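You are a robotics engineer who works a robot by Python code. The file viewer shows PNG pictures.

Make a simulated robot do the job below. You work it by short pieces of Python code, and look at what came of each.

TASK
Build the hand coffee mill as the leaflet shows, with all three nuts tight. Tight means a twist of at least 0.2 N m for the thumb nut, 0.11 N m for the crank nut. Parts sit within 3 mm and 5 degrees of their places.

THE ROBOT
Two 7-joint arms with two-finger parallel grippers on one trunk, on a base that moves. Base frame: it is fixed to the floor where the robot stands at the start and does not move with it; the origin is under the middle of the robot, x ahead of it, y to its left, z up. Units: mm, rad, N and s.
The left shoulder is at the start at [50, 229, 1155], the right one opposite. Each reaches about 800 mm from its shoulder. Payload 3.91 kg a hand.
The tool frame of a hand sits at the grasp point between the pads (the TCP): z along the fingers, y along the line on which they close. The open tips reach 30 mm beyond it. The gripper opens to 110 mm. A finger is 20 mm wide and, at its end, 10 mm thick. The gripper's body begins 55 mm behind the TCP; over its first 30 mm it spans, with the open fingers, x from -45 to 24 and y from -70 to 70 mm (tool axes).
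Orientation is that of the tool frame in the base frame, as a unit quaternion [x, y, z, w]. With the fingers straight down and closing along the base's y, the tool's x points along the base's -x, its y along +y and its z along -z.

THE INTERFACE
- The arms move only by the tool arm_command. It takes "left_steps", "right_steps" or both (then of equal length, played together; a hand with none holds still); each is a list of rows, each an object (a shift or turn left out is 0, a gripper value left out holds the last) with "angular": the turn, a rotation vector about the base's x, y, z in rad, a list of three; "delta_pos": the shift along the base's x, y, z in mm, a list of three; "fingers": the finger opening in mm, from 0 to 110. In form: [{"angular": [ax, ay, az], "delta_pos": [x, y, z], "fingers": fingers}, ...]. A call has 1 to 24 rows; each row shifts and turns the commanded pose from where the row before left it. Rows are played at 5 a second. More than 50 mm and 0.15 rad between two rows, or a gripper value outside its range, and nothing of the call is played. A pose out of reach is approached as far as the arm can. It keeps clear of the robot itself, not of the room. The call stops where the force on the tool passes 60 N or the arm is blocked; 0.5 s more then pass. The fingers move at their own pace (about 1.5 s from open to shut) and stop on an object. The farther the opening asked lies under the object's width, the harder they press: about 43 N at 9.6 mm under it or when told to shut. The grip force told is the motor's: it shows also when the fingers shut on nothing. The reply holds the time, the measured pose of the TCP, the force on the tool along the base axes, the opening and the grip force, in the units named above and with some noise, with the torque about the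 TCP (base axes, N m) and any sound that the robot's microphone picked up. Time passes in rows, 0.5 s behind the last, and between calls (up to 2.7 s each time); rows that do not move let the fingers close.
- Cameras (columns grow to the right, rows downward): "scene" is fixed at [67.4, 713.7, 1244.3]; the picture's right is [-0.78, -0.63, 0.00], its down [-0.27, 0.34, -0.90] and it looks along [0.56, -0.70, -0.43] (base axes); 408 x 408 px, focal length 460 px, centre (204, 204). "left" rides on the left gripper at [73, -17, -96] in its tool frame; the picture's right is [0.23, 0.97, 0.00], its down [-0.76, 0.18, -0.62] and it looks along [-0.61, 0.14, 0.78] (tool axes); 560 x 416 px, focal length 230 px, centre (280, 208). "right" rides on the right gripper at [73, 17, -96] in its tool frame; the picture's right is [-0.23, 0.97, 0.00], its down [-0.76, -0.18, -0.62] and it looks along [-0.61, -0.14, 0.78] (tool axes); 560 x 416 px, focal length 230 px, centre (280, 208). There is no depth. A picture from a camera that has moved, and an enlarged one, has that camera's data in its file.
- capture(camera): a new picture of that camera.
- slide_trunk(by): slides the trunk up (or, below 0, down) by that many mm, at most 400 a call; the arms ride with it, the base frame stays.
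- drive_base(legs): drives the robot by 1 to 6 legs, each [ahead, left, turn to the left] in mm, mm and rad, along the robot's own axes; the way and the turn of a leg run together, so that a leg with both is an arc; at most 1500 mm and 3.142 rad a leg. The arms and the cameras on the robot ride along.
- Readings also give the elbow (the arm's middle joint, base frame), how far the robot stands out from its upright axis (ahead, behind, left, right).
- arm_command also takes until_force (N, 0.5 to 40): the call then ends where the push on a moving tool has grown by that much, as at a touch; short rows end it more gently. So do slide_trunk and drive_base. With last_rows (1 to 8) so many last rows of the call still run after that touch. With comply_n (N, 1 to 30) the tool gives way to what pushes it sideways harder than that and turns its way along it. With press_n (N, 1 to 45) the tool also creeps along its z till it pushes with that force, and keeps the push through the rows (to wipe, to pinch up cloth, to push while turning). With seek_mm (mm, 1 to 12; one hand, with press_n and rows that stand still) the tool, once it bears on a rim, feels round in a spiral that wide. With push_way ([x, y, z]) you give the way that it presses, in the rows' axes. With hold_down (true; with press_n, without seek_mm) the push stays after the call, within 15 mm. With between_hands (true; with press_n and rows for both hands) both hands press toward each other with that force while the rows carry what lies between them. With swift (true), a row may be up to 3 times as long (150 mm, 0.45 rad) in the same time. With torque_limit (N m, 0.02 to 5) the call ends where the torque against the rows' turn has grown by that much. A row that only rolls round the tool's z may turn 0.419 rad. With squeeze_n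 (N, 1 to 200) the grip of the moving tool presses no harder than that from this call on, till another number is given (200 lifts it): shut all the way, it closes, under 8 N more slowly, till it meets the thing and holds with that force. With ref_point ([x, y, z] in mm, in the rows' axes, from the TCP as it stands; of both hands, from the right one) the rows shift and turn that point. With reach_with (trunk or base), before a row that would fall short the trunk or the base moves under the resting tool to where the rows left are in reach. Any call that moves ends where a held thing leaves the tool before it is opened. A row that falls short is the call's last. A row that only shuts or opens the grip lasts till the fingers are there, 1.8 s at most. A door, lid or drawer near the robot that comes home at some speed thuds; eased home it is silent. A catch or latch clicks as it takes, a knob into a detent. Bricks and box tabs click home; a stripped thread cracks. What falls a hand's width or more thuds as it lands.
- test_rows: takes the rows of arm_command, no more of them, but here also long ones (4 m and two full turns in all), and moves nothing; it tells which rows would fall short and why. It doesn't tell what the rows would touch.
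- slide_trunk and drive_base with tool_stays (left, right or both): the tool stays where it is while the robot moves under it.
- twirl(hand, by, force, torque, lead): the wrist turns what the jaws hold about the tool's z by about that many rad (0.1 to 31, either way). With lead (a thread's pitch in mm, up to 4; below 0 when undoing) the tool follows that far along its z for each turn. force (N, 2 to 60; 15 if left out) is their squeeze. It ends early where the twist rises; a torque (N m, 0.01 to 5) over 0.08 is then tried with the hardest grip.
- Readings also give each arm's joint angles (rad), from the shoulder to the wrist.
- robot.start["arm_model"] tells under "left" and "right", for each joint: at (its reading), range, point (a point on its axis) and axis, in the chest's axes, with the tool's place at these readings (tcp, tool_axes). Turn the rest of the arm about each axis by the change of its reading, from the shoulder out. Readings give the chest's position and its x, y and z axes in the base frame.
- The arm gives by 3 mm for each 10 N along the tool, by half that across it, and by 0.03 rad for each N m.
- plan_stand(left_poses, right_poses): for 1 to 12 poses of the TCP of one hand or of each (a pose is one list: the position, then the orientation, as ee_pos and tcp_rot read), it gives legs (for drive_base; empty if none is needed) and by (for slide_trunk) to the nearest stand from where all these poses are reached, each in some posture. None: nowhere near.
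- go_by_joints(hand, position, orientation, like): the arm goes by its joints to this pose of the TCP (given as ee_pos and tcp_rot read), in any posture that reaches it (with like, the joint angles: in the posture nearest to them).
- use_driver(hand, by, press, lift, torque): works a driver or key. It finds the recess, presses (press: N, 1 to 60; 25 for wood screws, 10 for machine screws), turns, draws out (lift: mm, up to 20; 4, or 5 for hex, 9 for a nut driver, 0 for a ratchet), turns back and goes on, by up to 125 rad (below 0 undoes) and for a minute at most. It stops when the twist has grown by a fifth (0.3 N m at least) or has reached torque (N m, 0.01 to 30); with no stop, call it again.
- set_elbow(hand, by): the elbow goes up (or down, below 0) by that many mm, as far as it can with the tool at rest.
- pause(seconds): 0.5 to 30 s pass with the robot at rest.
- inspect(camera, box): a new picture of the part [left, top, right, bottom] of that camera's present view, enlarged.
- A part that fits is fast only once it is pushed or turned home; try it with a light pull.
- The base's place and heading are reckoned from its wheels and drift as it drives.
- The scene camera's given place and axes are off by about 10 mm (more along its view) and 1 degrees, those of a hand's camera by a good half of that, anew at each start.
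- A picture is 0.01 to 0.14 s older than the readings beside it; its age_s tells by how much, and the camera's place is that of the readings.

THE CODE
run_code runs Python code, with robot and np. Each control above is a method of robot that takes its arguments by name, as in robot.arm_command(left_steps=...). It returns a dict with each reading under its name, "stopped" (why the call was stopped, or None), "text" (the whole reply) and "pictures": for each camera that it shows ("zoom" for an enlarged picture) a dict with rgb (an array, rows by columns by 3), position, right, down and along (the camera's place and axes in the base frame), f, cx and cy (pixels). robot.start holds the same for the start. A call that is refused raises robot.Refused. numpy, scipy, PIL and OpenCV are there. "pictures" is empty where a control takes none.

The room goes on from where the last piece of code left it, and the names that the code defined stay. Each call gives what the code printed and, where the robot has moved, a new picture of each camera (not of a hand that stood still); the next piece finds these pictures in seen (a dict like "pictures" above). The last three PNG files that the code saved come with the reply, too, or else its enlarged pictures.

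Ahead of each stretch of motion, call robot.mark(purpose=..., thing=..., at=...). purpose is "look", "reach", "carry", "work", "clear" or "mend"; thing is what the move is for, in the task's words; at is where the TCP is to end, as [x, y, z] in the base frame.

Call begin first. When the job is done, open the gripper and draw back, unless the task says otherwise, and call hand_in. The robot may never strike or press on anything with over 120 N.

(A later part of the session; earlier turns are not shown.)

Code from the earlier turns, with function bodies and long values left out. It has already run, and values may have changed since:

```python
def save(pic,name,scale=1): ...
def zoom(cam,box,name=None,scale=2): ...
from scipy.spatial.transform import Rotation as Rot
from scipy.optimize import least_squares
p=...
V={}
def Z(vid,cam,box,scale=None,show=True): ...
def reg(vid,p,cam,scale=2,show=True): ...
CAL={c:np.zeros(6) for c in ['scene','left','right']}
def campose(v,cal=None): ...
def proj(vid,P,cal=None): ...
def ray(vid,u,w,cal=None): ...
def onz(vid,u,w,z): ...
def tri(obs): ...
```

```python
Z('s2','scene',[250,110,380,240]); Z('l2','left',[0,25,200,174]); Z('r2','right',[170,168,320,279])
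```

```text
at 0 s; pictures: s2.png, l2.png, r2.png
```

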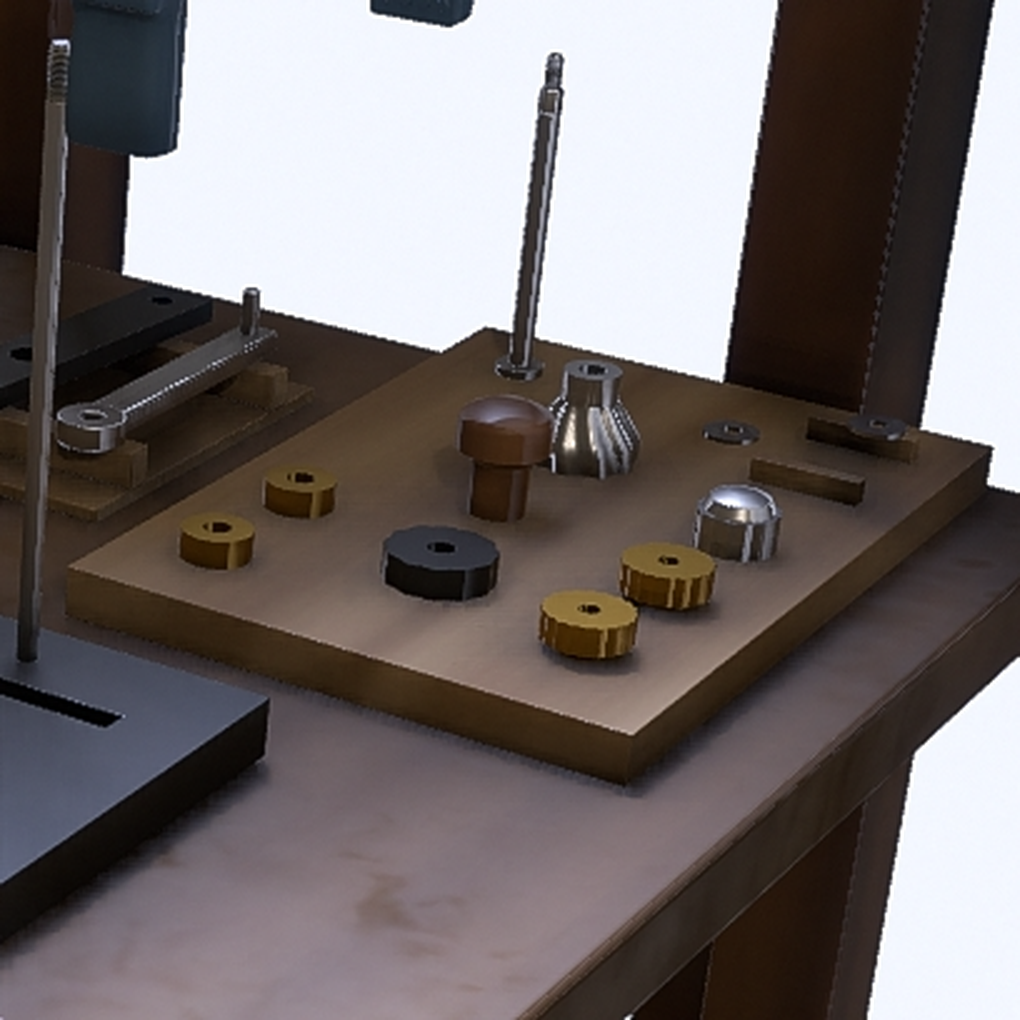

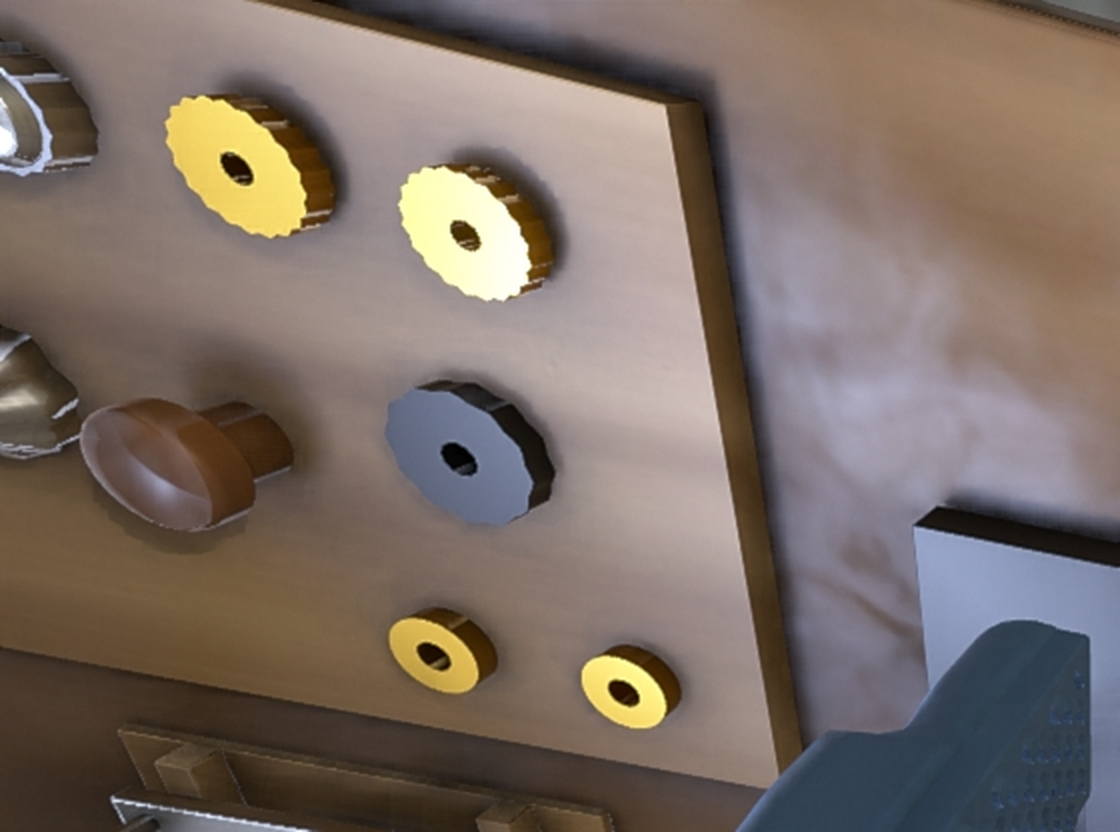

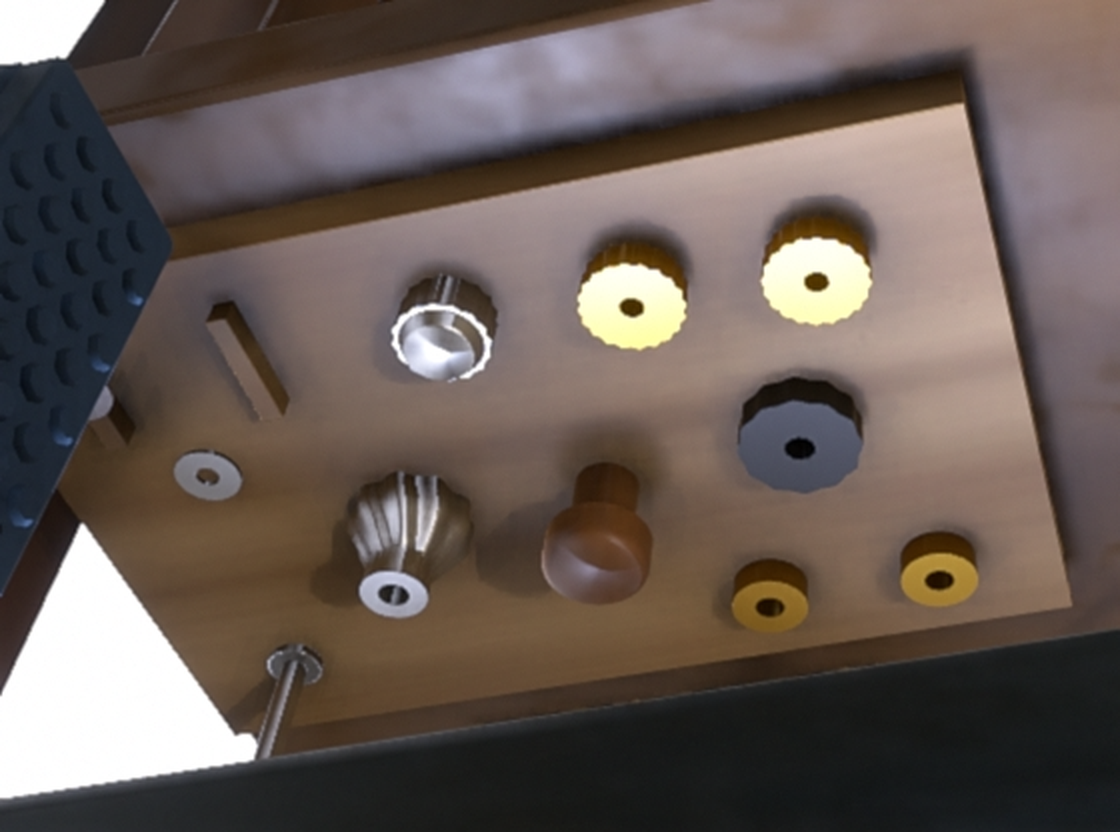

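```python
Z('s3','scene',[100,200,270,370]); Z('l3','left',[270,88,480,244]); Z('r3','right',[430,125,560,222])
```

```text
at 0 s; pictures: s3.png, l3.png, r3.png
```

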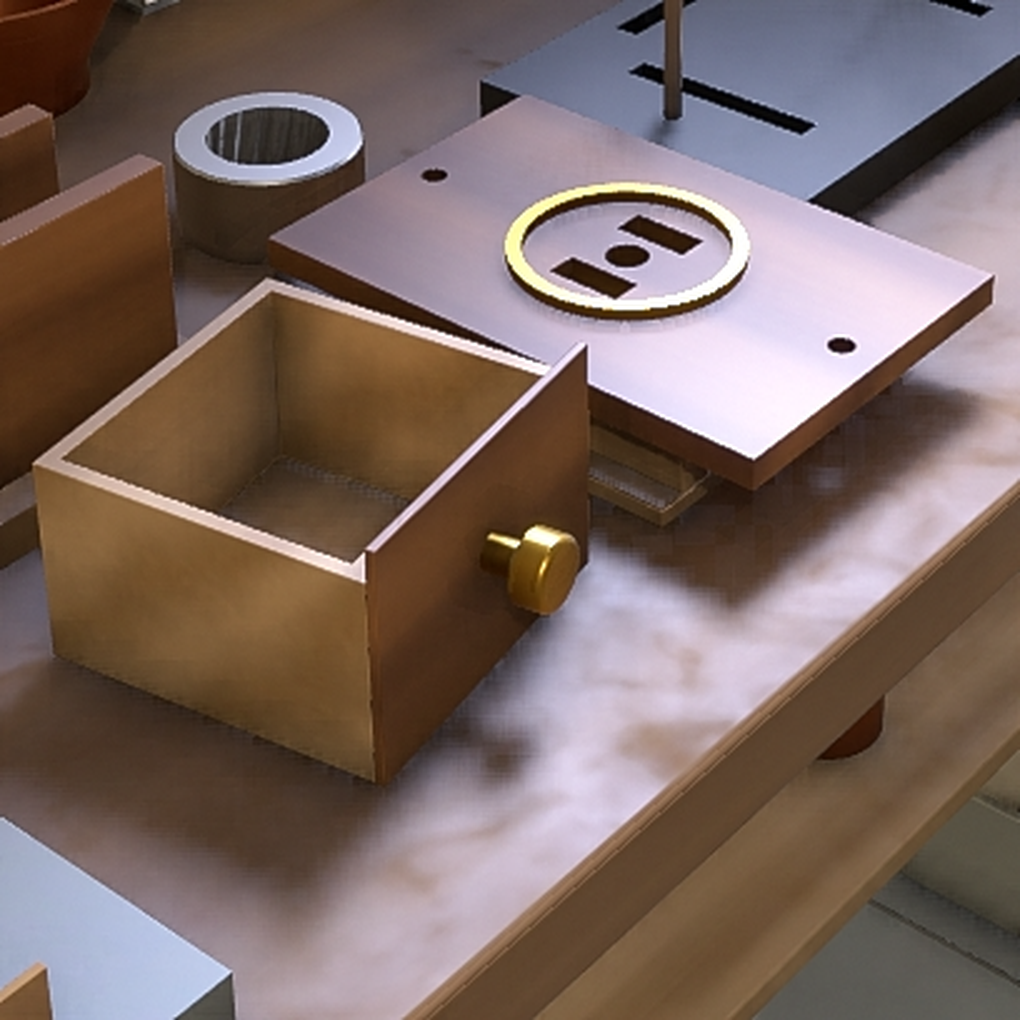

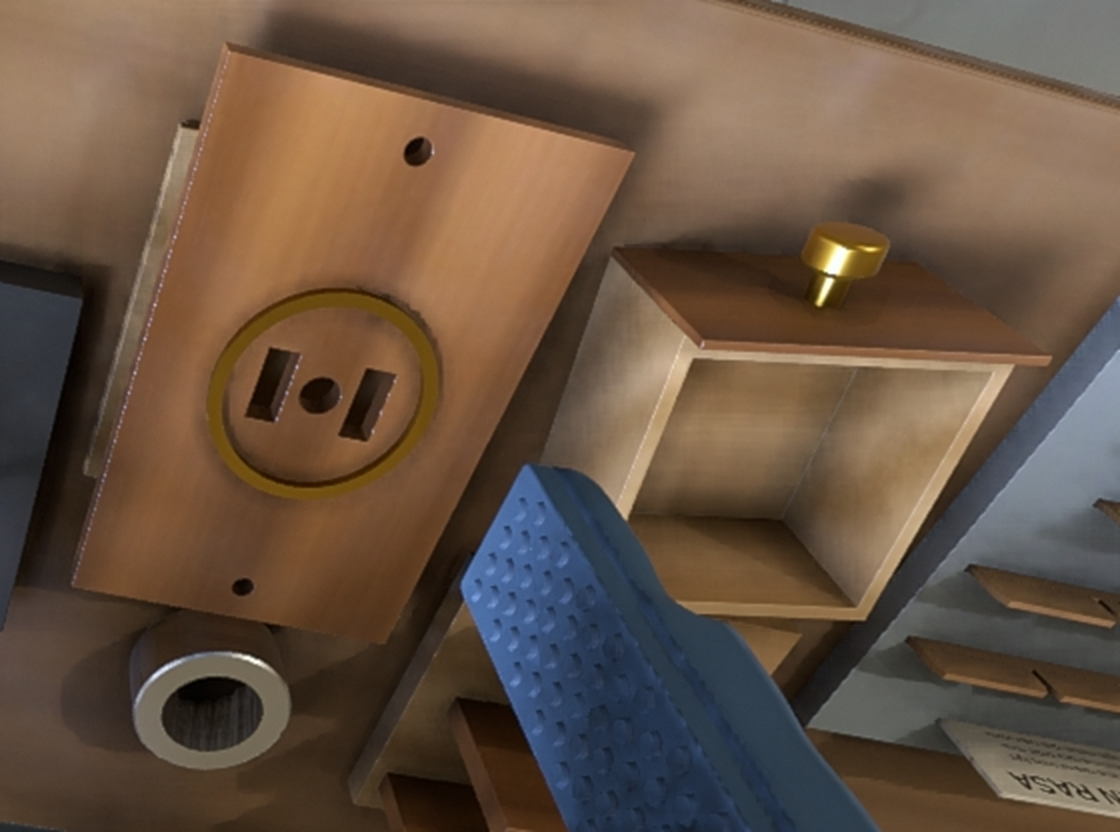

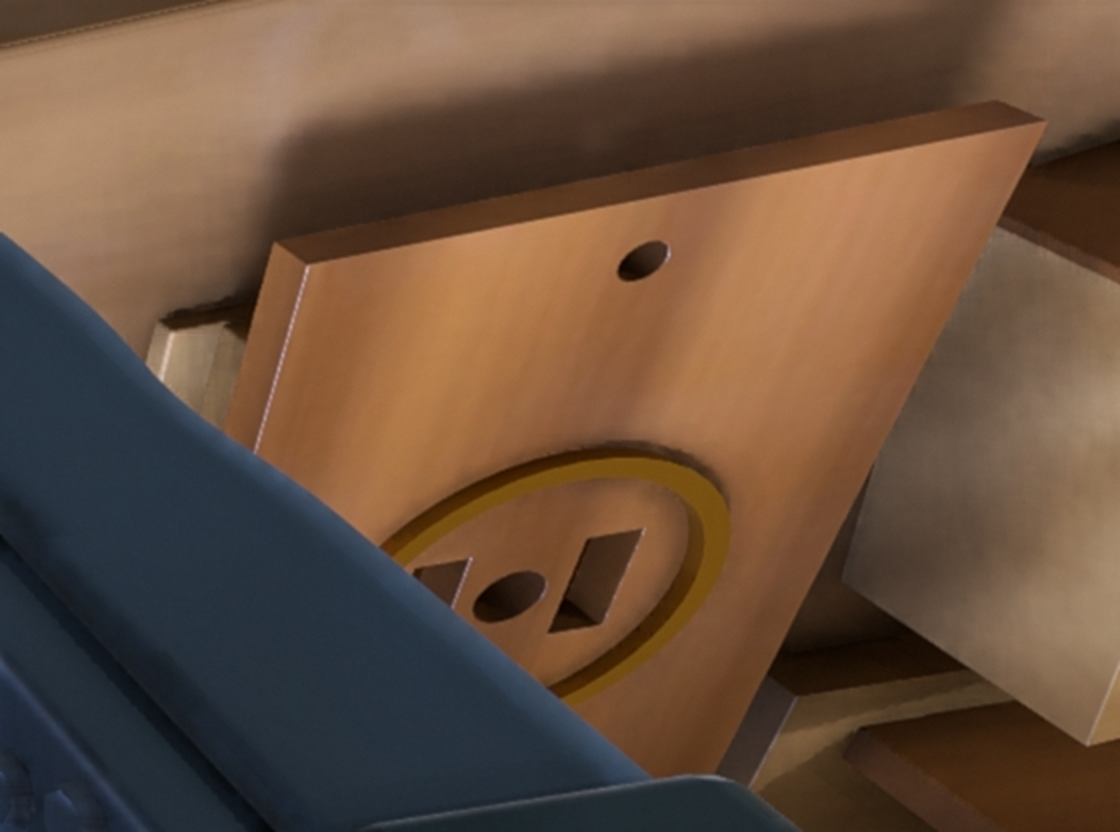

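```python
Z('s4','scene',[20,195,150,325]); Z('s5','scene',[195,60,325,190]); Z('l4','left',[100,120,460,300])
```

```text
at 0 s; pictures: s4.png, s5.png, l4.png
```

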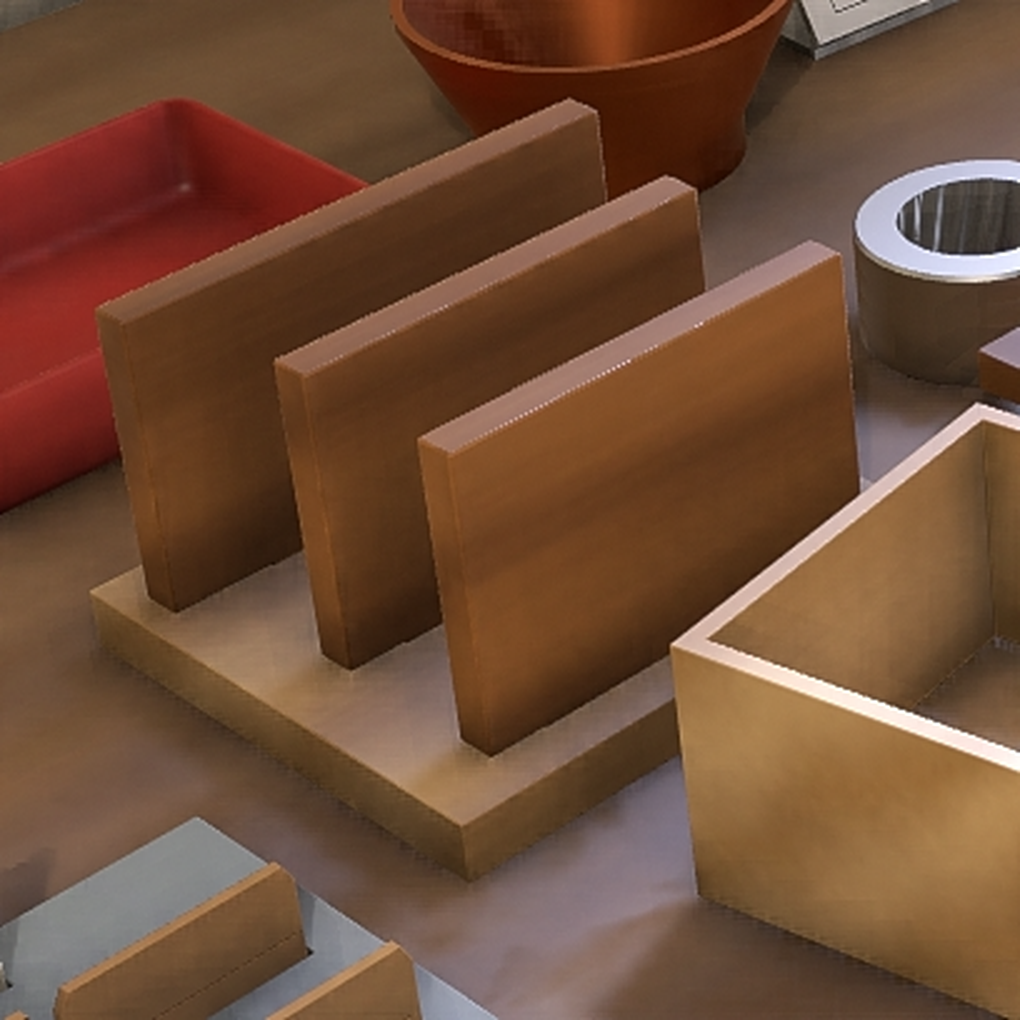

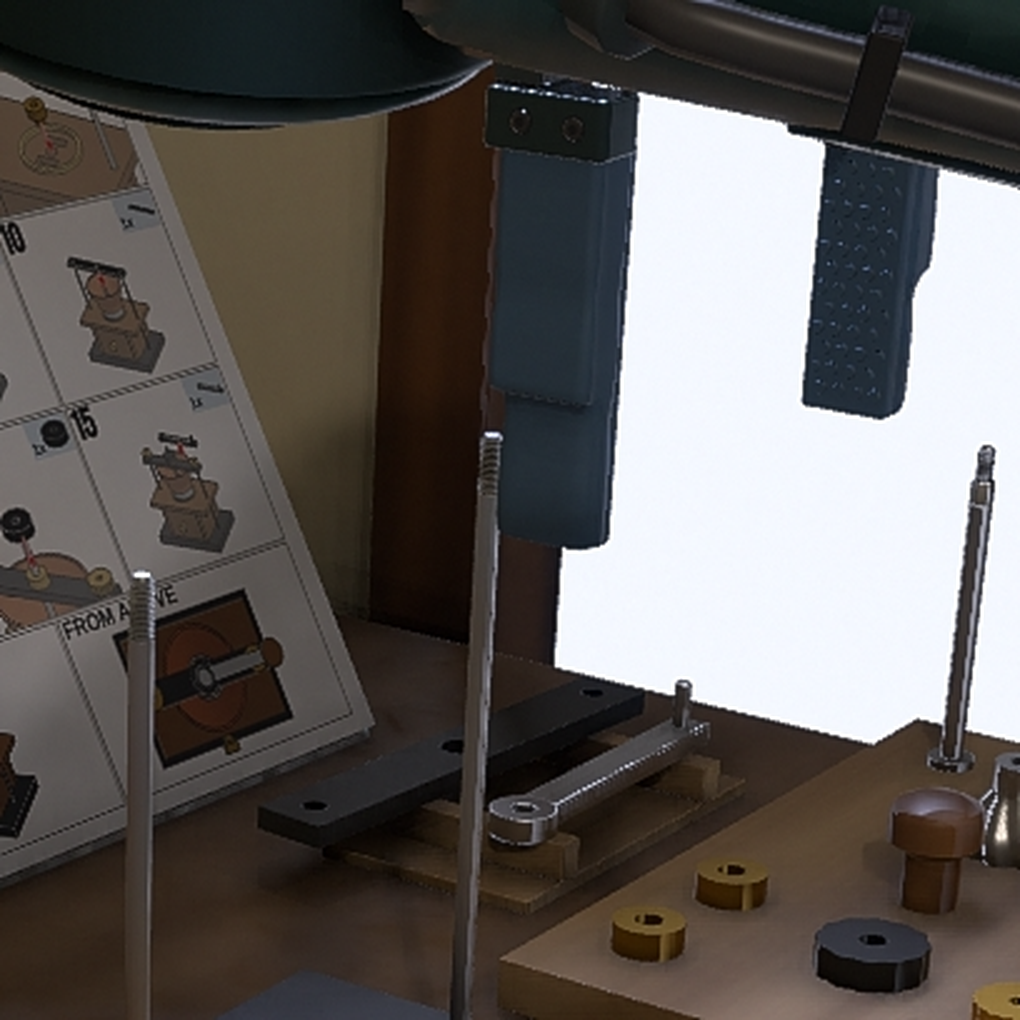

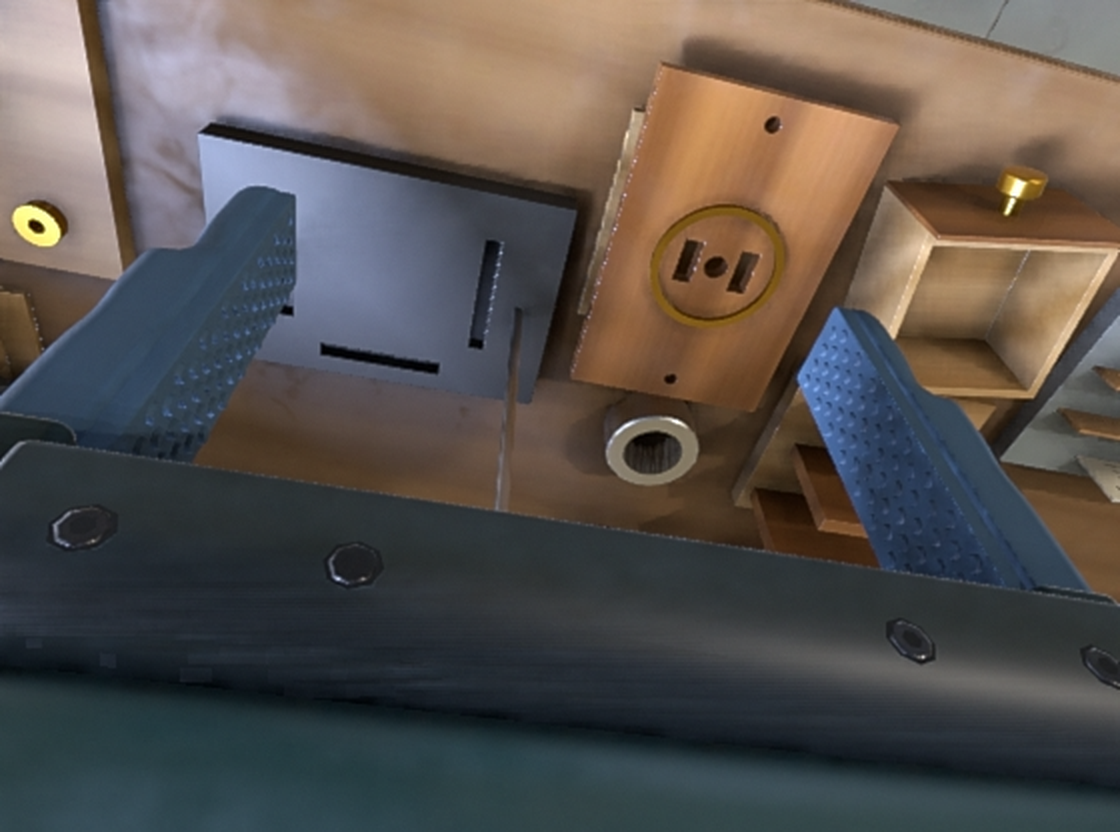

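```python
OBS=[]
def ob(name,*a):
    for vid,u,w in a: OBS.append((name,vid,u,w))
ob('bFR',('s1',969,302),('l1',69,114),('r1',122,344),('l2',915,526),('s2',269,698))
ob('bFL',('l1',1043,312)); ob('bBL',('s1',46,430),('l1',925,809)); ob('bBR',('s1',522,165))
ob('bFRlow',('s1',965,367),('l1',104,85),('r1',108,287))
ob('sLbo',('s1',264,417),('l1',803,670),('r1',927,556)); ob('sLbi',('s1',287,403),('l1',764,663),('r1',882,562))
ob('sLfi',('s1',543,494),('l1',810,385)); ob('sLfo',('s1',521,509),('l1',854,392))
ob('sRbi',('s1',538,256),('r1',379,646),('l1',316,585)); ob('sRbo',('s1',557,245),('r1',336,652))
ob('sRfo',('s1',804,322),('r1',316,409)); ob('sRfi',('s1',786,335),('r1',366,400))
ob('sBlo',('s1',247,351),('l1',688,735)); ob('sBli',('s1',274,361),('l1',691,703))
ob('sBri',('s1',453,260),('l1',384,651)); ob('sBro',('s1',425,251),('l1',383,683))
ob('tFL',('s2',633,736),('l2',666,104),('r2',965,103)); ob('tBL',('s2',68,568),('r2',1071,605))
ob('tBR',('s2',487,327),('r2',236,733)); ob('tFR',('s2',992,447))
ob('nutA',('s2',590,608),('l2',465,235),('r2',817,281)); ob('nutB',('s2',670,560),('l2',236,168),('r2',632,307))
ob('wheel',('s2',441,547),('l2',459,458),('r2',799,447))
ob('bushA',('s2',217,526),('l2',623,692),('r2',939,579)); ob('bushB',('s2',300,477),('l2',433,656),('r2',770,606))
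ob('cone',('s2',593,370),('r2',393,593)); ob('wash1',('s2',731,431),('r2',208,476))
ob('dFR',('s1',804,717),('s3',993,274),('l3',229,51),('r3',307,265)); ob('dFL',('s1',449,991),('s3',754,461),('l3',634,153),('r3',1046,121))
ob('dBR',('s1',110,450),('s3',524,95),('l3',74,586)); ob('dBL',('s3',269,241),('l3',385,643))
ob('dhF',('s1',579,821),('s3',841,345),('l3',419,151),('r3',644,260)); ob('dhB',('s3',434,175),('l3',243,587))
ob('dC',('s1',262,688),('s3',627,256),('l3',320,395),('r3',510,596))
ob('dFLlow',('s3',753,490),('r3',996,100))
ob('ring',('s3',269,135),('l3',212,712))
ob('wFR',('s3',585,343),('l3',701,345)); ob('wFL',('s3',372,553),('l3',1051,358)); ob('wBL',('s3',33,464),('l3',864,620))
PLANES={'base':['bFR','bFL','bBL','bBR','sLbo','sLbi','sLfi','sLfo','sRbi','sRbo','sRfo','sRfi','sBlo','sBli','sBri','sBro'],
 'tray':['tFL','tBL','tBR','tFR'],'deck':['dFR','dFL','dBR','dBL','dhF','dhB','dC'],'nut':['nutA','nutB'],'bush':['bushA','bushB'],'drw':['wFR','wFL']}
MOUNT={}
for h,sg in (('left',-1),('right',1)):
    Rm=np.array([[-sg*0.2275,0.9738,0],[-0.7627,-sg*0.1782,-0.6218],[-0.6055,-sg*0.1415,0.7832]]).T
    U,_,Wt=np.linalg.svd(Rm); MOUNT[h]=(np.array([73,sg*17.,-96]),U@Wt)
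def toolpose(vid):
    v=V[vid]; c,R=campose(v,{v['cam']:np.zeros(6)}); t,Rm=MOUNT[v['cam']]
    Rt=R@Rm.T; return c-Rt@t,Rt
print(toolpose('l1'),toolpose('r1'))
Z('r4','right',[330,110,450,199]);Z('r5','right',[130,160,250,249])
for h,vid in (('left','l4'),):
    p,R=toolpose(vid)
    for sx in (1,-1):
        for sy in (1,-1): print(sx,sy,proj(vid,p+R@np.array([10*sx,55*sy,30])),proj('s5',p+R@np.array([10*sx,55*sy,30])))
```

```text
(array([ 411.19,   72.74, 1072.7 ]), array([[-1., -0.,  0.],
       [-0.,  1., -0.],
       [-0., -0., -1.]])) (array([ 252.4 , -142.16, 1068.5 ]), array([[-1., -0., -0.],
       [-0.,  1., -0.],
       [ 0., -0., -1.]]))
1 1 [830.97 324.94] [627.89 561.6 ]
1 -1 [281.07 208.4 ] [895.43 442.34]
-1 1 [789.92 399.86] [538.11 542.55]
-1 -1 [281.96 301.27] [810.74 426.91]
at 0 s; pictures: r4.png, r5.png
```

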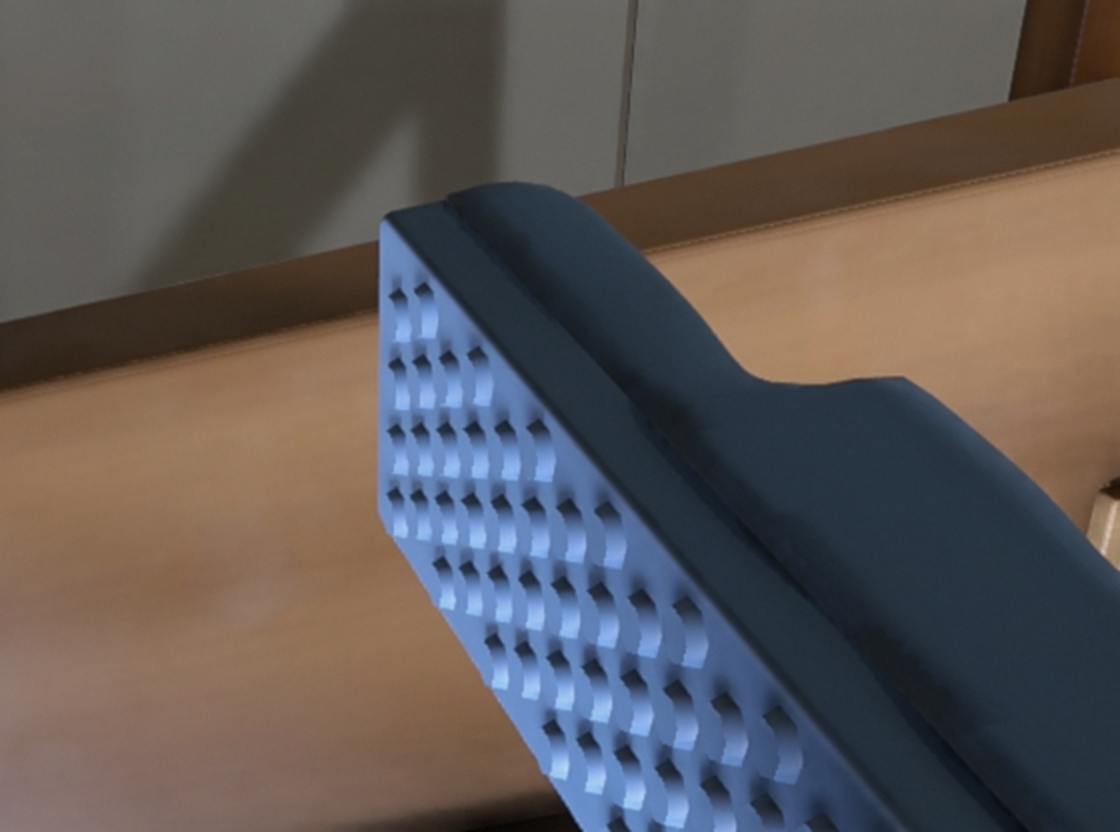

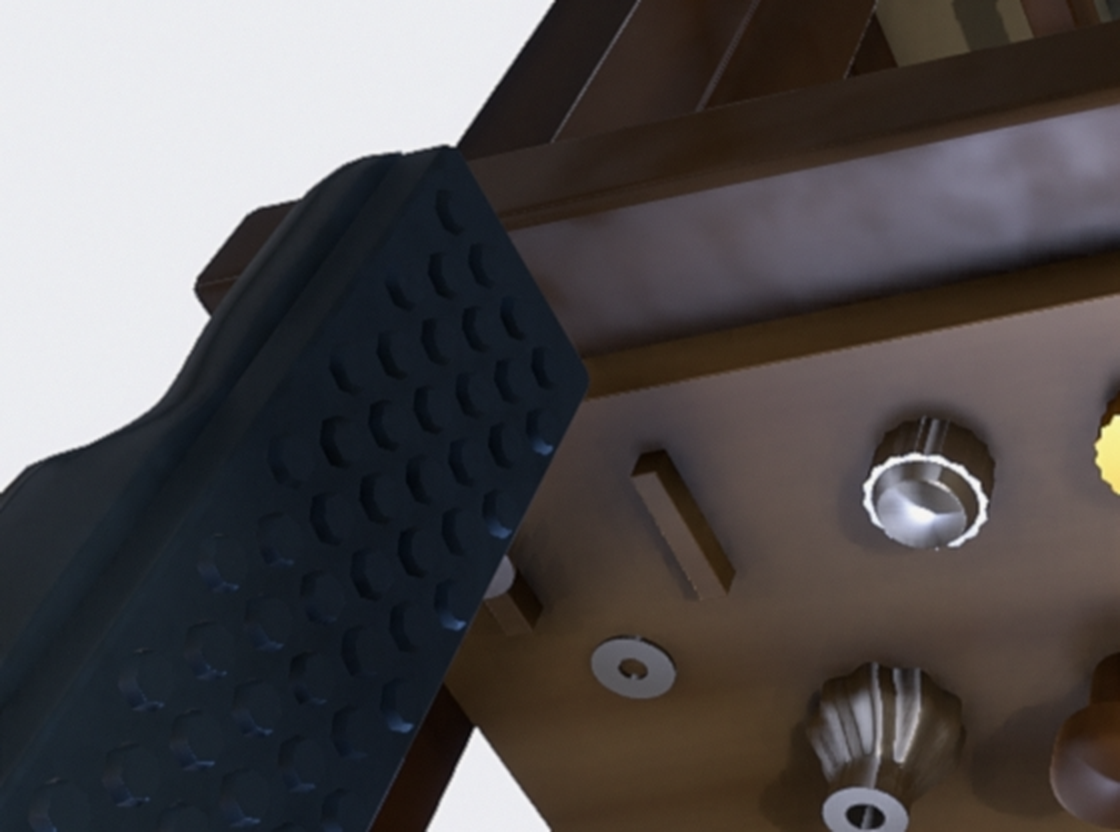

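```python
FOBS=[] # (hand, vid_tool, vid_cam, sx, sy, width, u, v)
FOBS+=[('l1','l1',1,-1,110,322,269),('l1','l1',-1,-1,110,323,498),('l3','l3',1,1,110,526,463),('l3','l3',-1,1,110,460,591),
 ('l1','s5',-1,-1,110,803,404),('l1','s5',1,-1,110,888,418),
 ('r4','r4',1,1,110,380,213),('r4','r4',-1,1,110,378,513),('r5','r5',1,-1,110,455,143),('r5','r5',-1,-1,110,590,380)]
for k,v in V.items(): v['st']={'scene':None,'left':'L0','right':'R0'}[v['cam']]
STN={}
def campose(v,cal=None,stn=None):
    cal=(cal or CAL)[v['cam']]
    if '_R' not in v:
        R=np.array([v['right'],v['down'],v['along']],float).T
        U,_,Wt=np.linalg.svd(R); v['_R']=U@Wt
    R=v['_R']; c=np.array(v['position'],float)+R@cal[:3]; R=R@Rot.from_rotvec(cal[3:6]).as_matrix()
    s=(STN if stn is None else stn).get(v.get('st'))
    if s is not None:
        c=c+s[:3]; R=Rot.from_rotvec(s[3:]).as_matrix()@R
    return c,R
def toolpose(vid,stn=None):
    v=V[vid]; c,R=campose(v,{v['cam']:np.zeros(6)},stn); t,Rm=MOUNT[v['cam']]
    Rt=R@Rm.T; return c-Rt@t,Rt
PT={}; FING=np.array([10.,0,30]); PRI={}
def BA(verbose=True,sp=0.6,sr=0.002):
    global CAL,STN,FING
    names=sorted({o[0] for o in OBS}); cams=['scene','left','right']
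    sts=sorted({V[o[1]]['st'] for o in OBS if V[o[1]].get('st')})
    x0=[CAL[c] for c in cams]+[STN.get(s,np.zeros(6)) for s in sts]+[FING]
    for n in names:
        if n not in PT:
            o=[q[1:] for q in OBS if q[0]==n]
            PT[n]=tri(o)[0] if len({V[q[0]].get('st') for q in o})>1 else onz(*o[0],850)
        x0.append(PT[n])
    x0=np.concatenate(x0); ns=len(sts); off=18+6*ns+3; idx={n:i for i,n in enumerate(names)}
    byv={}
    for o in OBS: byv.setdefault(o[1],[]).append(o)
    def un(x):
        return {c:x[6*i:6*i+6] for i,c in enumerate(cams)},{s:x[18+6*i:24+6*i] for i,s in enumerate(sts)},x[off-3:off],x[off:].reshape(-1,3)
    def pj(vid,P,cal,stn):
        v=V[vid]; c,R=campose(v,cal,stn); q=(P-c)@R
        return np.stack([(q[...,0]/q[...,2]*v['f']+v['cx'])*v['s'],(q[...,1]/q[...,2]*v['f']+v['cy'])*v['s']],-1)
    def res(x,rep=False):
        cal,stn,fg,P=un(x); r=[]
        for vid,os_ in byv.items():
            e=pj(vid,P[[idx[o[0]] for o in os_]],cal,stn)-np.array([o[2:] for o in os_])
            r.append(e.ravel()/1.2)
            if rep:
                for o,q in zip(os_,e):
                    if np.linalg.norm(q)>2.5: print('  big',o,q)
        for vt,vc,sx,sy,w,u,vv in FOBS:
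            p,R=toolpose(vt,stn); e=pj(vc,p+R@np.array([fg[0]*sx,(w/2+fg[1])*sy,fg[2]]),cal,stn)-[u,vv]
            r.append(e/2.5)
            if rep and np.linalg.norm(e)>3: print('  fing',vc,sx,sy,e)
        for g,ns_ in PLANES.items():
            z=P[[idx[n] for n in ns_ if n in idx],2]; r.append((z-z.mean())/0.1)
        for n,(p,s) in PRI.items(): r.append((P[idx[n]]-p)/s)
        r.append(cal['scene']/np.array([10,10,20,.017,.017,.017]))
        for h in ('left','right'): r.append(cal[h]/np.array([5,5,8,.011,.011,.011]))
        for s in sts: r.append(stn[s]/np.array([sp]*3+[sr]*3))
        r.append((fg-[10,0,30])/[0.7,0.5,0.5])
        return np.concatenate(r)
    sol=least_squares(res,x0,loss='soft_l1',f_scale=2,x_scale='jac')
    cal,stn,fg,P=un(sol.x); CAL=cal; STN.update(stn); FING=fg
    for n in names: PT[n]=P[idx[n]]
    cov=np.linalg.pinv(sol.jac.T@sol.jac); sd=np.sqrt(np.diag(cov))
    if verbose:
        print('cost',sol.cost,len(sol.fun),len(x0)); res(sol.x,True)
        for i,c in enumerate(cams): print(c,cal[c][:3],np.degrees(cal[c][3:]),'sd',sd[6*i:6*i+3],np.degrees(sd[6*i+3:6*i+6]))
        for s in sts: print(s,stn[s][:3],stn[s][3:]*1000)
        print('finger',fg)
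    return {n:sd[off+3*idx[n]:off+3*idx[n]+3] for n in names}
sd=BA()
for n in sorted(PT): print(n,PT[n],sd[n])
```

```text
cost 29.75861951155554 284 153
  fing l3 -1 1 [-0.42 -3.53]
scene [ 3.88 -3.06  2.12] [-0.6  -0.03 -0.18] sd [1.96 1.36 3.32] [0.07 0.12 0.07]
left [-2.43  3.56 -3.86] [-0.26  0.06  0.33] sd [0.47 0.55 0.87] [0.16 0.16 0.11]
right [ 4.49  2.45 10.8 ] [-0.03 -0.15  0.14] sd [0.44 0.52 0.87] [0.15 0.15 0.08]
L0 [-0.18  0.01 -0.05] [ 0.9   0.19 -0.72]
R0 [0.19 0.01 0.04] [-0.41 -0.31  0.24]
finger [ 9.68  0.54 30.03]
bBL [615.95 100.19 818.64] [1.58 1.01 1.31]
bBR [618.6  -88.58 818.64] [1.66 1.19 1.31]
bFL [484.83  97.78 818.64] [1.09 0.88 1.31]
bFR [487.81 -90.84 818.58] [1.07 0.75 1.31]
bFRlow [487.74 -90.8  801.08] [1.11 0.77 1.4 ]
bushA [ 553.75 -174.49  823.72] [1.4  1.02 1.36]
bushB [ 553.93 -224.37  823.72] [1.44 1.18 1.36]
cone [ 503.18 -315.96  844.23] [1.47 1.57 1.4 ]
dBL [580.36 233.28 832.35] [1.52 1.38 1.28]
dBR [581.11 118.28 832.38] [1.47 1.04 1.27]
dC [493.15 175.22 832.43] [1.14 1.08 1.28]
dFL [405.47 232.59 832.28] [0.97 1.22 1.28]
dFLlow [405.5  232.6  822.78] [1.   1.23 1.34]
dFR [405.71 117.11 832.36] [0.87 0.86 1.27]
dhB [568.29 175.29 832.39] [1.44 1.18 1.27]
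dhF [418.19 175.08 832.43] [0.94 1.04 1.27]
nutA [ 438.49 -183.03  826.96] [1.01 0.92 1.33]
nutB [ 435.83 -229.32  826.96] [1.04 1.08 1.33]
ring [630.   184.25 828.65] [1.7  1.28 1.38]
sBli [597.41  40.28 818.62] [1.5  0.89 1.31]
sBlo [606.1   40.44 818.65] [1.53 0.9  1.31]
sBri [598.08 -30.54 818.65] [1.49 0.86 1.31]
sBro [606.95 -30.59 818.64] [1.53 0.88 1.31]
sLbi [581.89  55.29 818.63] [1.41 0.89 1.31]
sLbo [581.84  64.12 818.64] [1.41 0.9  1.31]
sLfi [511.09  54.3  818.65] [1.15 0.8  1.31]
sLfo [510.6   63.4  818.67] [1.15 0.82 1.31]
sRbi [583.48 -45.76 818.66] [1.42 0.83 1.31]
sRbo [583.64 -54.59 818.62] [1.43 0.85 1.31]
sRfi [512.24 -46.55 818.67] [1.16 0.76 1.31]
sRfo [512.72 -55.89 818.62] [1.15 0.76 1.31]
tBL [ 583.63 -139.59  814.4 ] [1.54 1.   1.38]
tBR [ 583.46 -408.33  814.43] [1.86 2.04 1.39]
tFL [ 403.89 -139.53  814.45] [0.9  0.8  1.38]
tFR [ 405.05 -408.44  814.43] [1.32 2.17 1.38]
wBL [519.36 370.74 856.34] [1.43 1.82 1.31]
wFL [422.75 353.96 866.21] [1.16 1.7  1.25]
wFR [440.45 258.15 866.22] [1.08 1.34 1.24]
wash1 [ 474.88 -365.23  815.77] [1.5  1.88 1.57]
wheel [ 493.73 -200.94  824.45] [1.21 1.05 1.37]
at 0 s; pictures: none, as the robot has not moved
```

```python
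def height(vid,u,w,xy):
    c,d=ray(vid,u,w); t=np.dot(np.array(xy)-c[:2],d[:2])/np.dot(d[:2],d[:2]); P=c+t*d
    return P[2],np.linalg.norm(P[:2]-xy)
zb=PT['bFR'][2]; zt=801.0
rl=onz('s1',328.5,482,zb); rr=onz('s1',696,255,zb); print('rods',rl,rr,onz('l1',890,572,zb),onz('r1',252,567,zb))
print('rod top',height('s5',142,575,rl[:2]),height('s5',492,435,rr[:2]),'thread start',height('s5',142,637,rl[:2]))
# rack
c=onz('s4',469,880,zt); print('rack corner',c,height('s4',466,825,c[:2])); zr=height('s4',466,825,c[:2])[0]
print(onz('s4',90,592,zr), onz('l3',348,778,zr))
for nm,b1,b2,t1,t2,t3,t4 in [('front',(461,737),(492,757),(419,439),(451,455),(811,240),(841,254)),('mid',(322,655),(351,671),(275,360),(302,375),(669,176),(697,189)),('back',(148,596),(175,612),(96,309),(122,322),(570,98),(597,110))]:
    B1=onz('s4',*b1,zr);B2=onz('s4',*b2,zr); h=height('s4',*t2,B2[:2]); print(nm,B1,B2,h)
    T=[onz('s4',*t,h[0]) for t in (t1,t2,t3,t4)]; print(*T,np.linalg.norm(T[0]-T[2]),np.linalg.norm(T[1]-T[3]),np.linalg.norm(T[0]-T[1]))
print('drawer',onz('s3',52,655,zt),onz('s3',384,785,zt),onz('s3',375,781,zt),onz('s3',268,279,PT['wBL'][2]),tri([('s3',556,572),('l3',848,238)]))
sh=onz('s2',519,368,817.5); print('shaft',sh,tri([('s2',519,368),('r2',294,666)]),height('s2',555,55,sh[:2]),height('s2',551,92,sh[:2]),height('s2',549,113,sh[:2]))
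Z('s6','scene',[65,170,133,238]); Z('s7','scene',[222,128,290,196]); Z('s8','scene',[285,112,353,180])
```

```text
rods [551.2   79.39 818.58] [553.41 -71.04 818.58] [551.59  79.05 818.58] [553.82 -70.52 818.58]
rod top (np.float64(993.3666549914864), np.float64(0.1288009953239786)) (np.float64(993.2533318375216), np.float64(0.1895827406926484)) thread start (np.float64(978.5817509114038), np.float64(0.2967987669065139))
rack corner [554.38 397.13 801.  ] (np.float64(813.8428576628405), np.float64(0.9164792585092557))
[677.29 397.45 813.84] [664.73 256.04 813.84]
front [576.92 379.86 813.84] [567.03 380.06 813.84] (np.float64(883.012257267986), np.float64(0.2903915949554242))
[576.07 380.13 883.01] [566.87 379.82 883.01] [576.48 281.72 883.01] [567.29 281.86 883.01] 98.40414798736835 97.9587945735146 9.197334918530734
mid [621.05 380.52 813.84] [611.91 380.15 813.84] (np.float64(883.3670598583244), np.float64(0.2709114575299047))
[620.86 380.31 883.37] [612.05 380.38 883.37] [620.45 282.13 883.37] [611.32 282.24 883.37] 98.18510056623353 98.13983705037134 8.808987052325746
back [666.65 390.69 813.84] [657.29 390.51 813.84] (np.float64(883.0513377743844), np.float64(0.12923649791819697))
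[665.75 390.72 883.05] [657.23 390.39 883.05] [666.61 271.37 883.05] [657.32 271.39 883.05] 119.35839231583239 119.00656735543657 8.522605125251694
drawer [517.24 372.97 801.  ] [421.17 355.23 801.  ] [423.73 355.57 801.  ] [535.8  275.71 856.34] (array([412.8 , 302.21, 834.65]), [0.21689949910393327, 0.21689949910392214])
shaft [ 552.67 -370.39  817.5 ] (array([ 555.19, -375.45,  815.73]), [0.3371941677853266, 0.33719416778521855]) (np.float64(925.1302609410882), np.float64(0.27034964058801886)) (np.float64(912.8557362849385), np.float64(0.15903824005322875)) (np.float64(905.8448607290784), np.float64(0.01009399941362527))
at 0 s; pictures: s6.png, s7.png, s8.png
```

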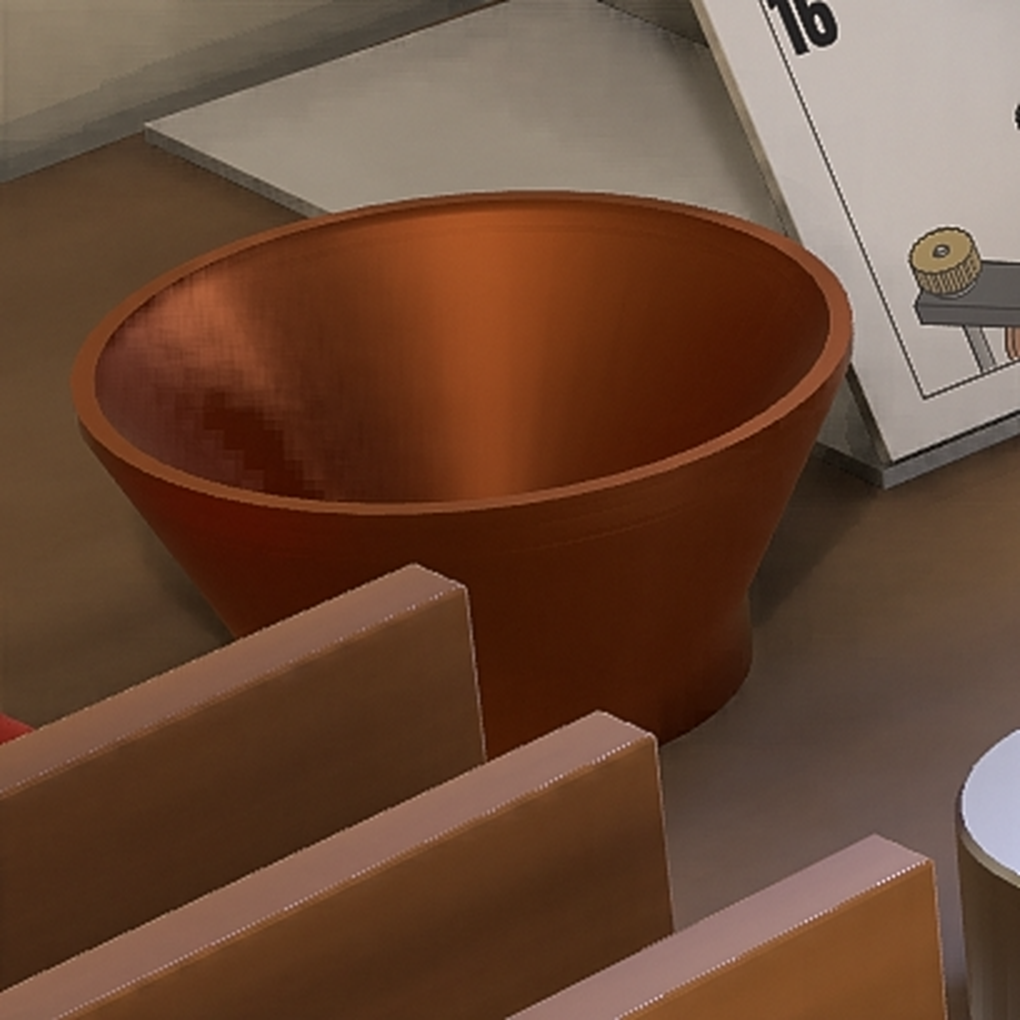

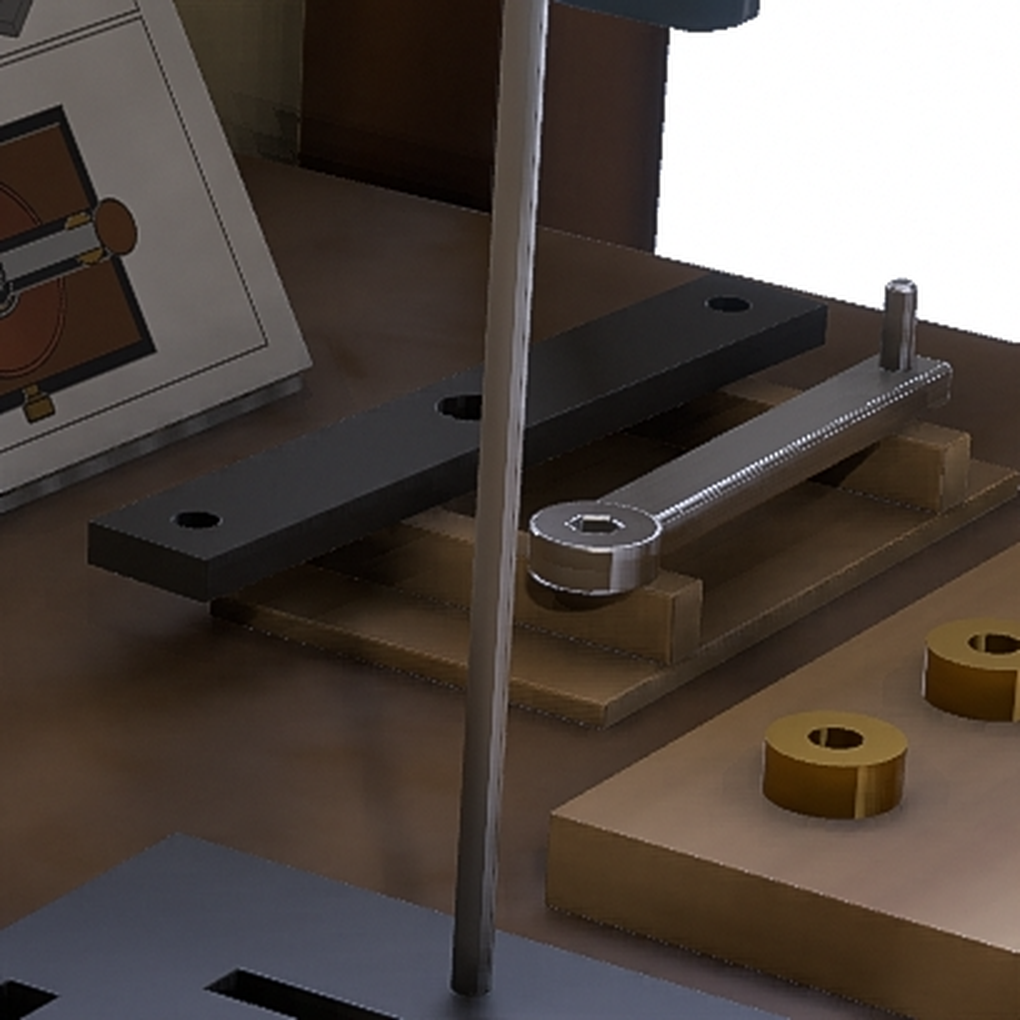

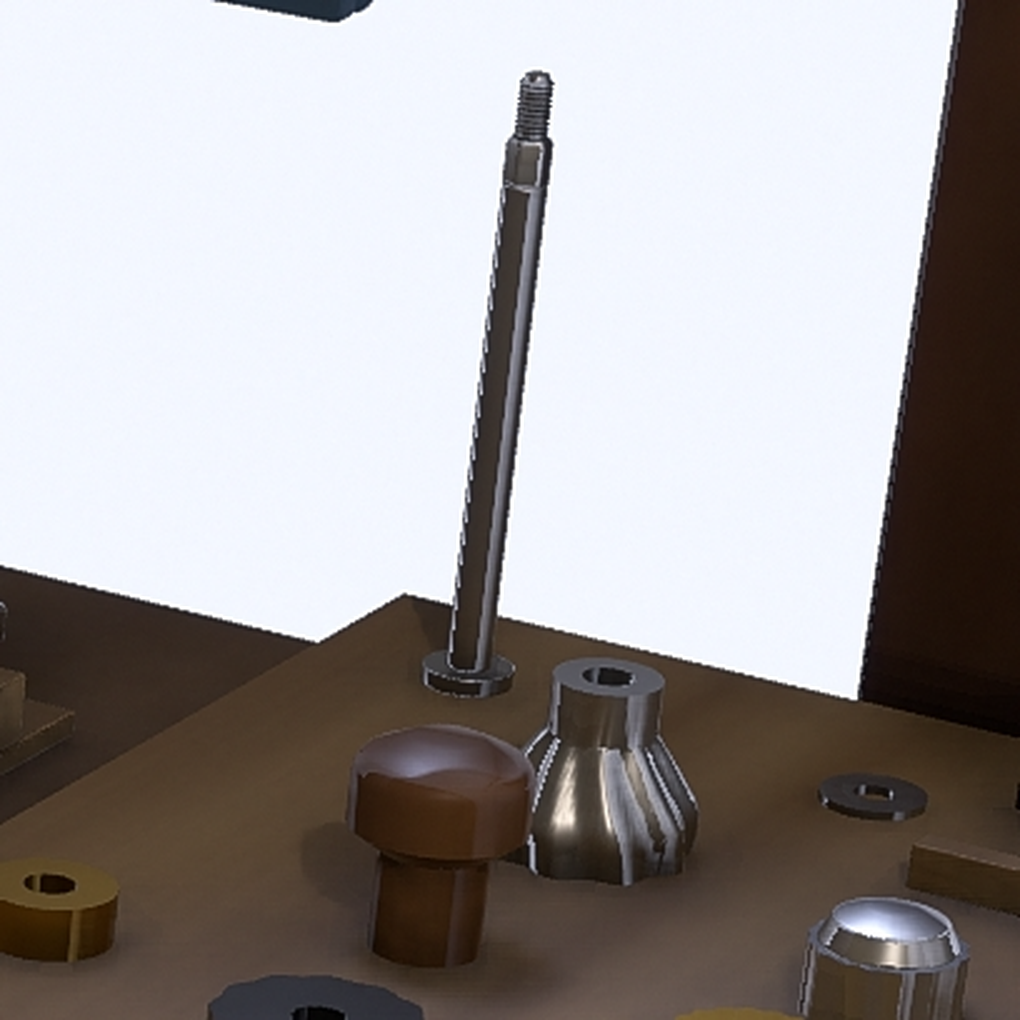

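```python
print('edge',onz('s3',1020,480,zt),onz('s3',410,1020,zt),onz('l3',745,0,zt))
Z('s9','scene',[208,208,408,408]); Z('r6','right',[180,0,480,223]); 
# hopper rim circle
def fitcircle(vid,pts,z):
    P=np.array([onz(vid,*p,z)[:2] for p in pts]); A=np.c_[2*P,np.ones(len(P))]; s=np.linalg.lstsq(A,(P**2).sum(1),rcond=None)[0]
    r=np.sqrt(s[2]+s[0]**2+s[1]**2); return s[:2],r,np.abs(np.linalg.norm(P-s[:2],axis=1)-r).max()
rim=[(72,385),(200,257),(400,199),(550,190),(750,222),(852,320),(780,422),(600,492),(400,515),(200,493)]
for z in (845,850,855,860): print(z,fitcircle('s6',rim,z))
print(fitcircle('s6',[(752,660),(742,690),(715,716),(662,743)],zt))
def Q(yaw=0,tilt=0,roll=0):
    # default fingers-down; tilt>0 leans wrist toward the camera side (tool +x), then yaw about base z
    return Rot.from_euler('z',yaw,degrees=True)*Rot.from_euler('y',-tilt,degrees=True)*Rot.from_euler('x',roll,degrees=True)*Rot.from_quat([0,1,0,0])
print(Q(0,30).as_matrix())
def pose(p,R): return list(map(float,p))+R.as_quat().tolist()
L=[pose([662,331,895],Q(-90)),pose([602,5,900],Q(-90)),pose([720,255,870],Q(0)),pose([552,4,1050],Q(-90)),pose([493,175,850],Q(0))]
Rr=[pose([665,-230,850],Q(90)),pose([552,80,1030],Q(60)),pose([552,4,1100],Q(60)),pose([440,-390,850],Q(0))]
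print(robot.plan_stand(left_poses=L,right_poses=Rr))
```

```text
edge [369.19 158.63 801.  ] [367.87 403.91 801.  ] [367.46 257.51 801.  ]
845 (array([776.58, 178.51]), np.float64(52.600416986092185), np.float64(0.6319401672458582))
850 (array([767.73, 185.12]), np.float64(51.944766243206196), np.float64(0.6240631946991257))
855 (array([758.87, 191.72]), np.float64(51.28911550031281), np.float64(0.6161862221610335))
860 (array([750.02, 198.33]), np.float64(50.633464757420754), np.float64(0.6083092496216551))
(array([759.24, 182.38]), np.float64(26.38858017463556), np.float64(0.003705005377469206))
[[-0.87  0.    0.5 ]
 [ 0.    1.    0.  ]
 [-0.5   0.   -0.87]]
{'stopped': None, 'text': 'legs: [[225.0, 75.0, 0.0]]\nby: -100.0', 'legs': [[225.0, 75.0, 0.0]], 'by': -100.0, 'pictures': {}}
at 0 s; pictures: scene, s9.png, r6.png
```

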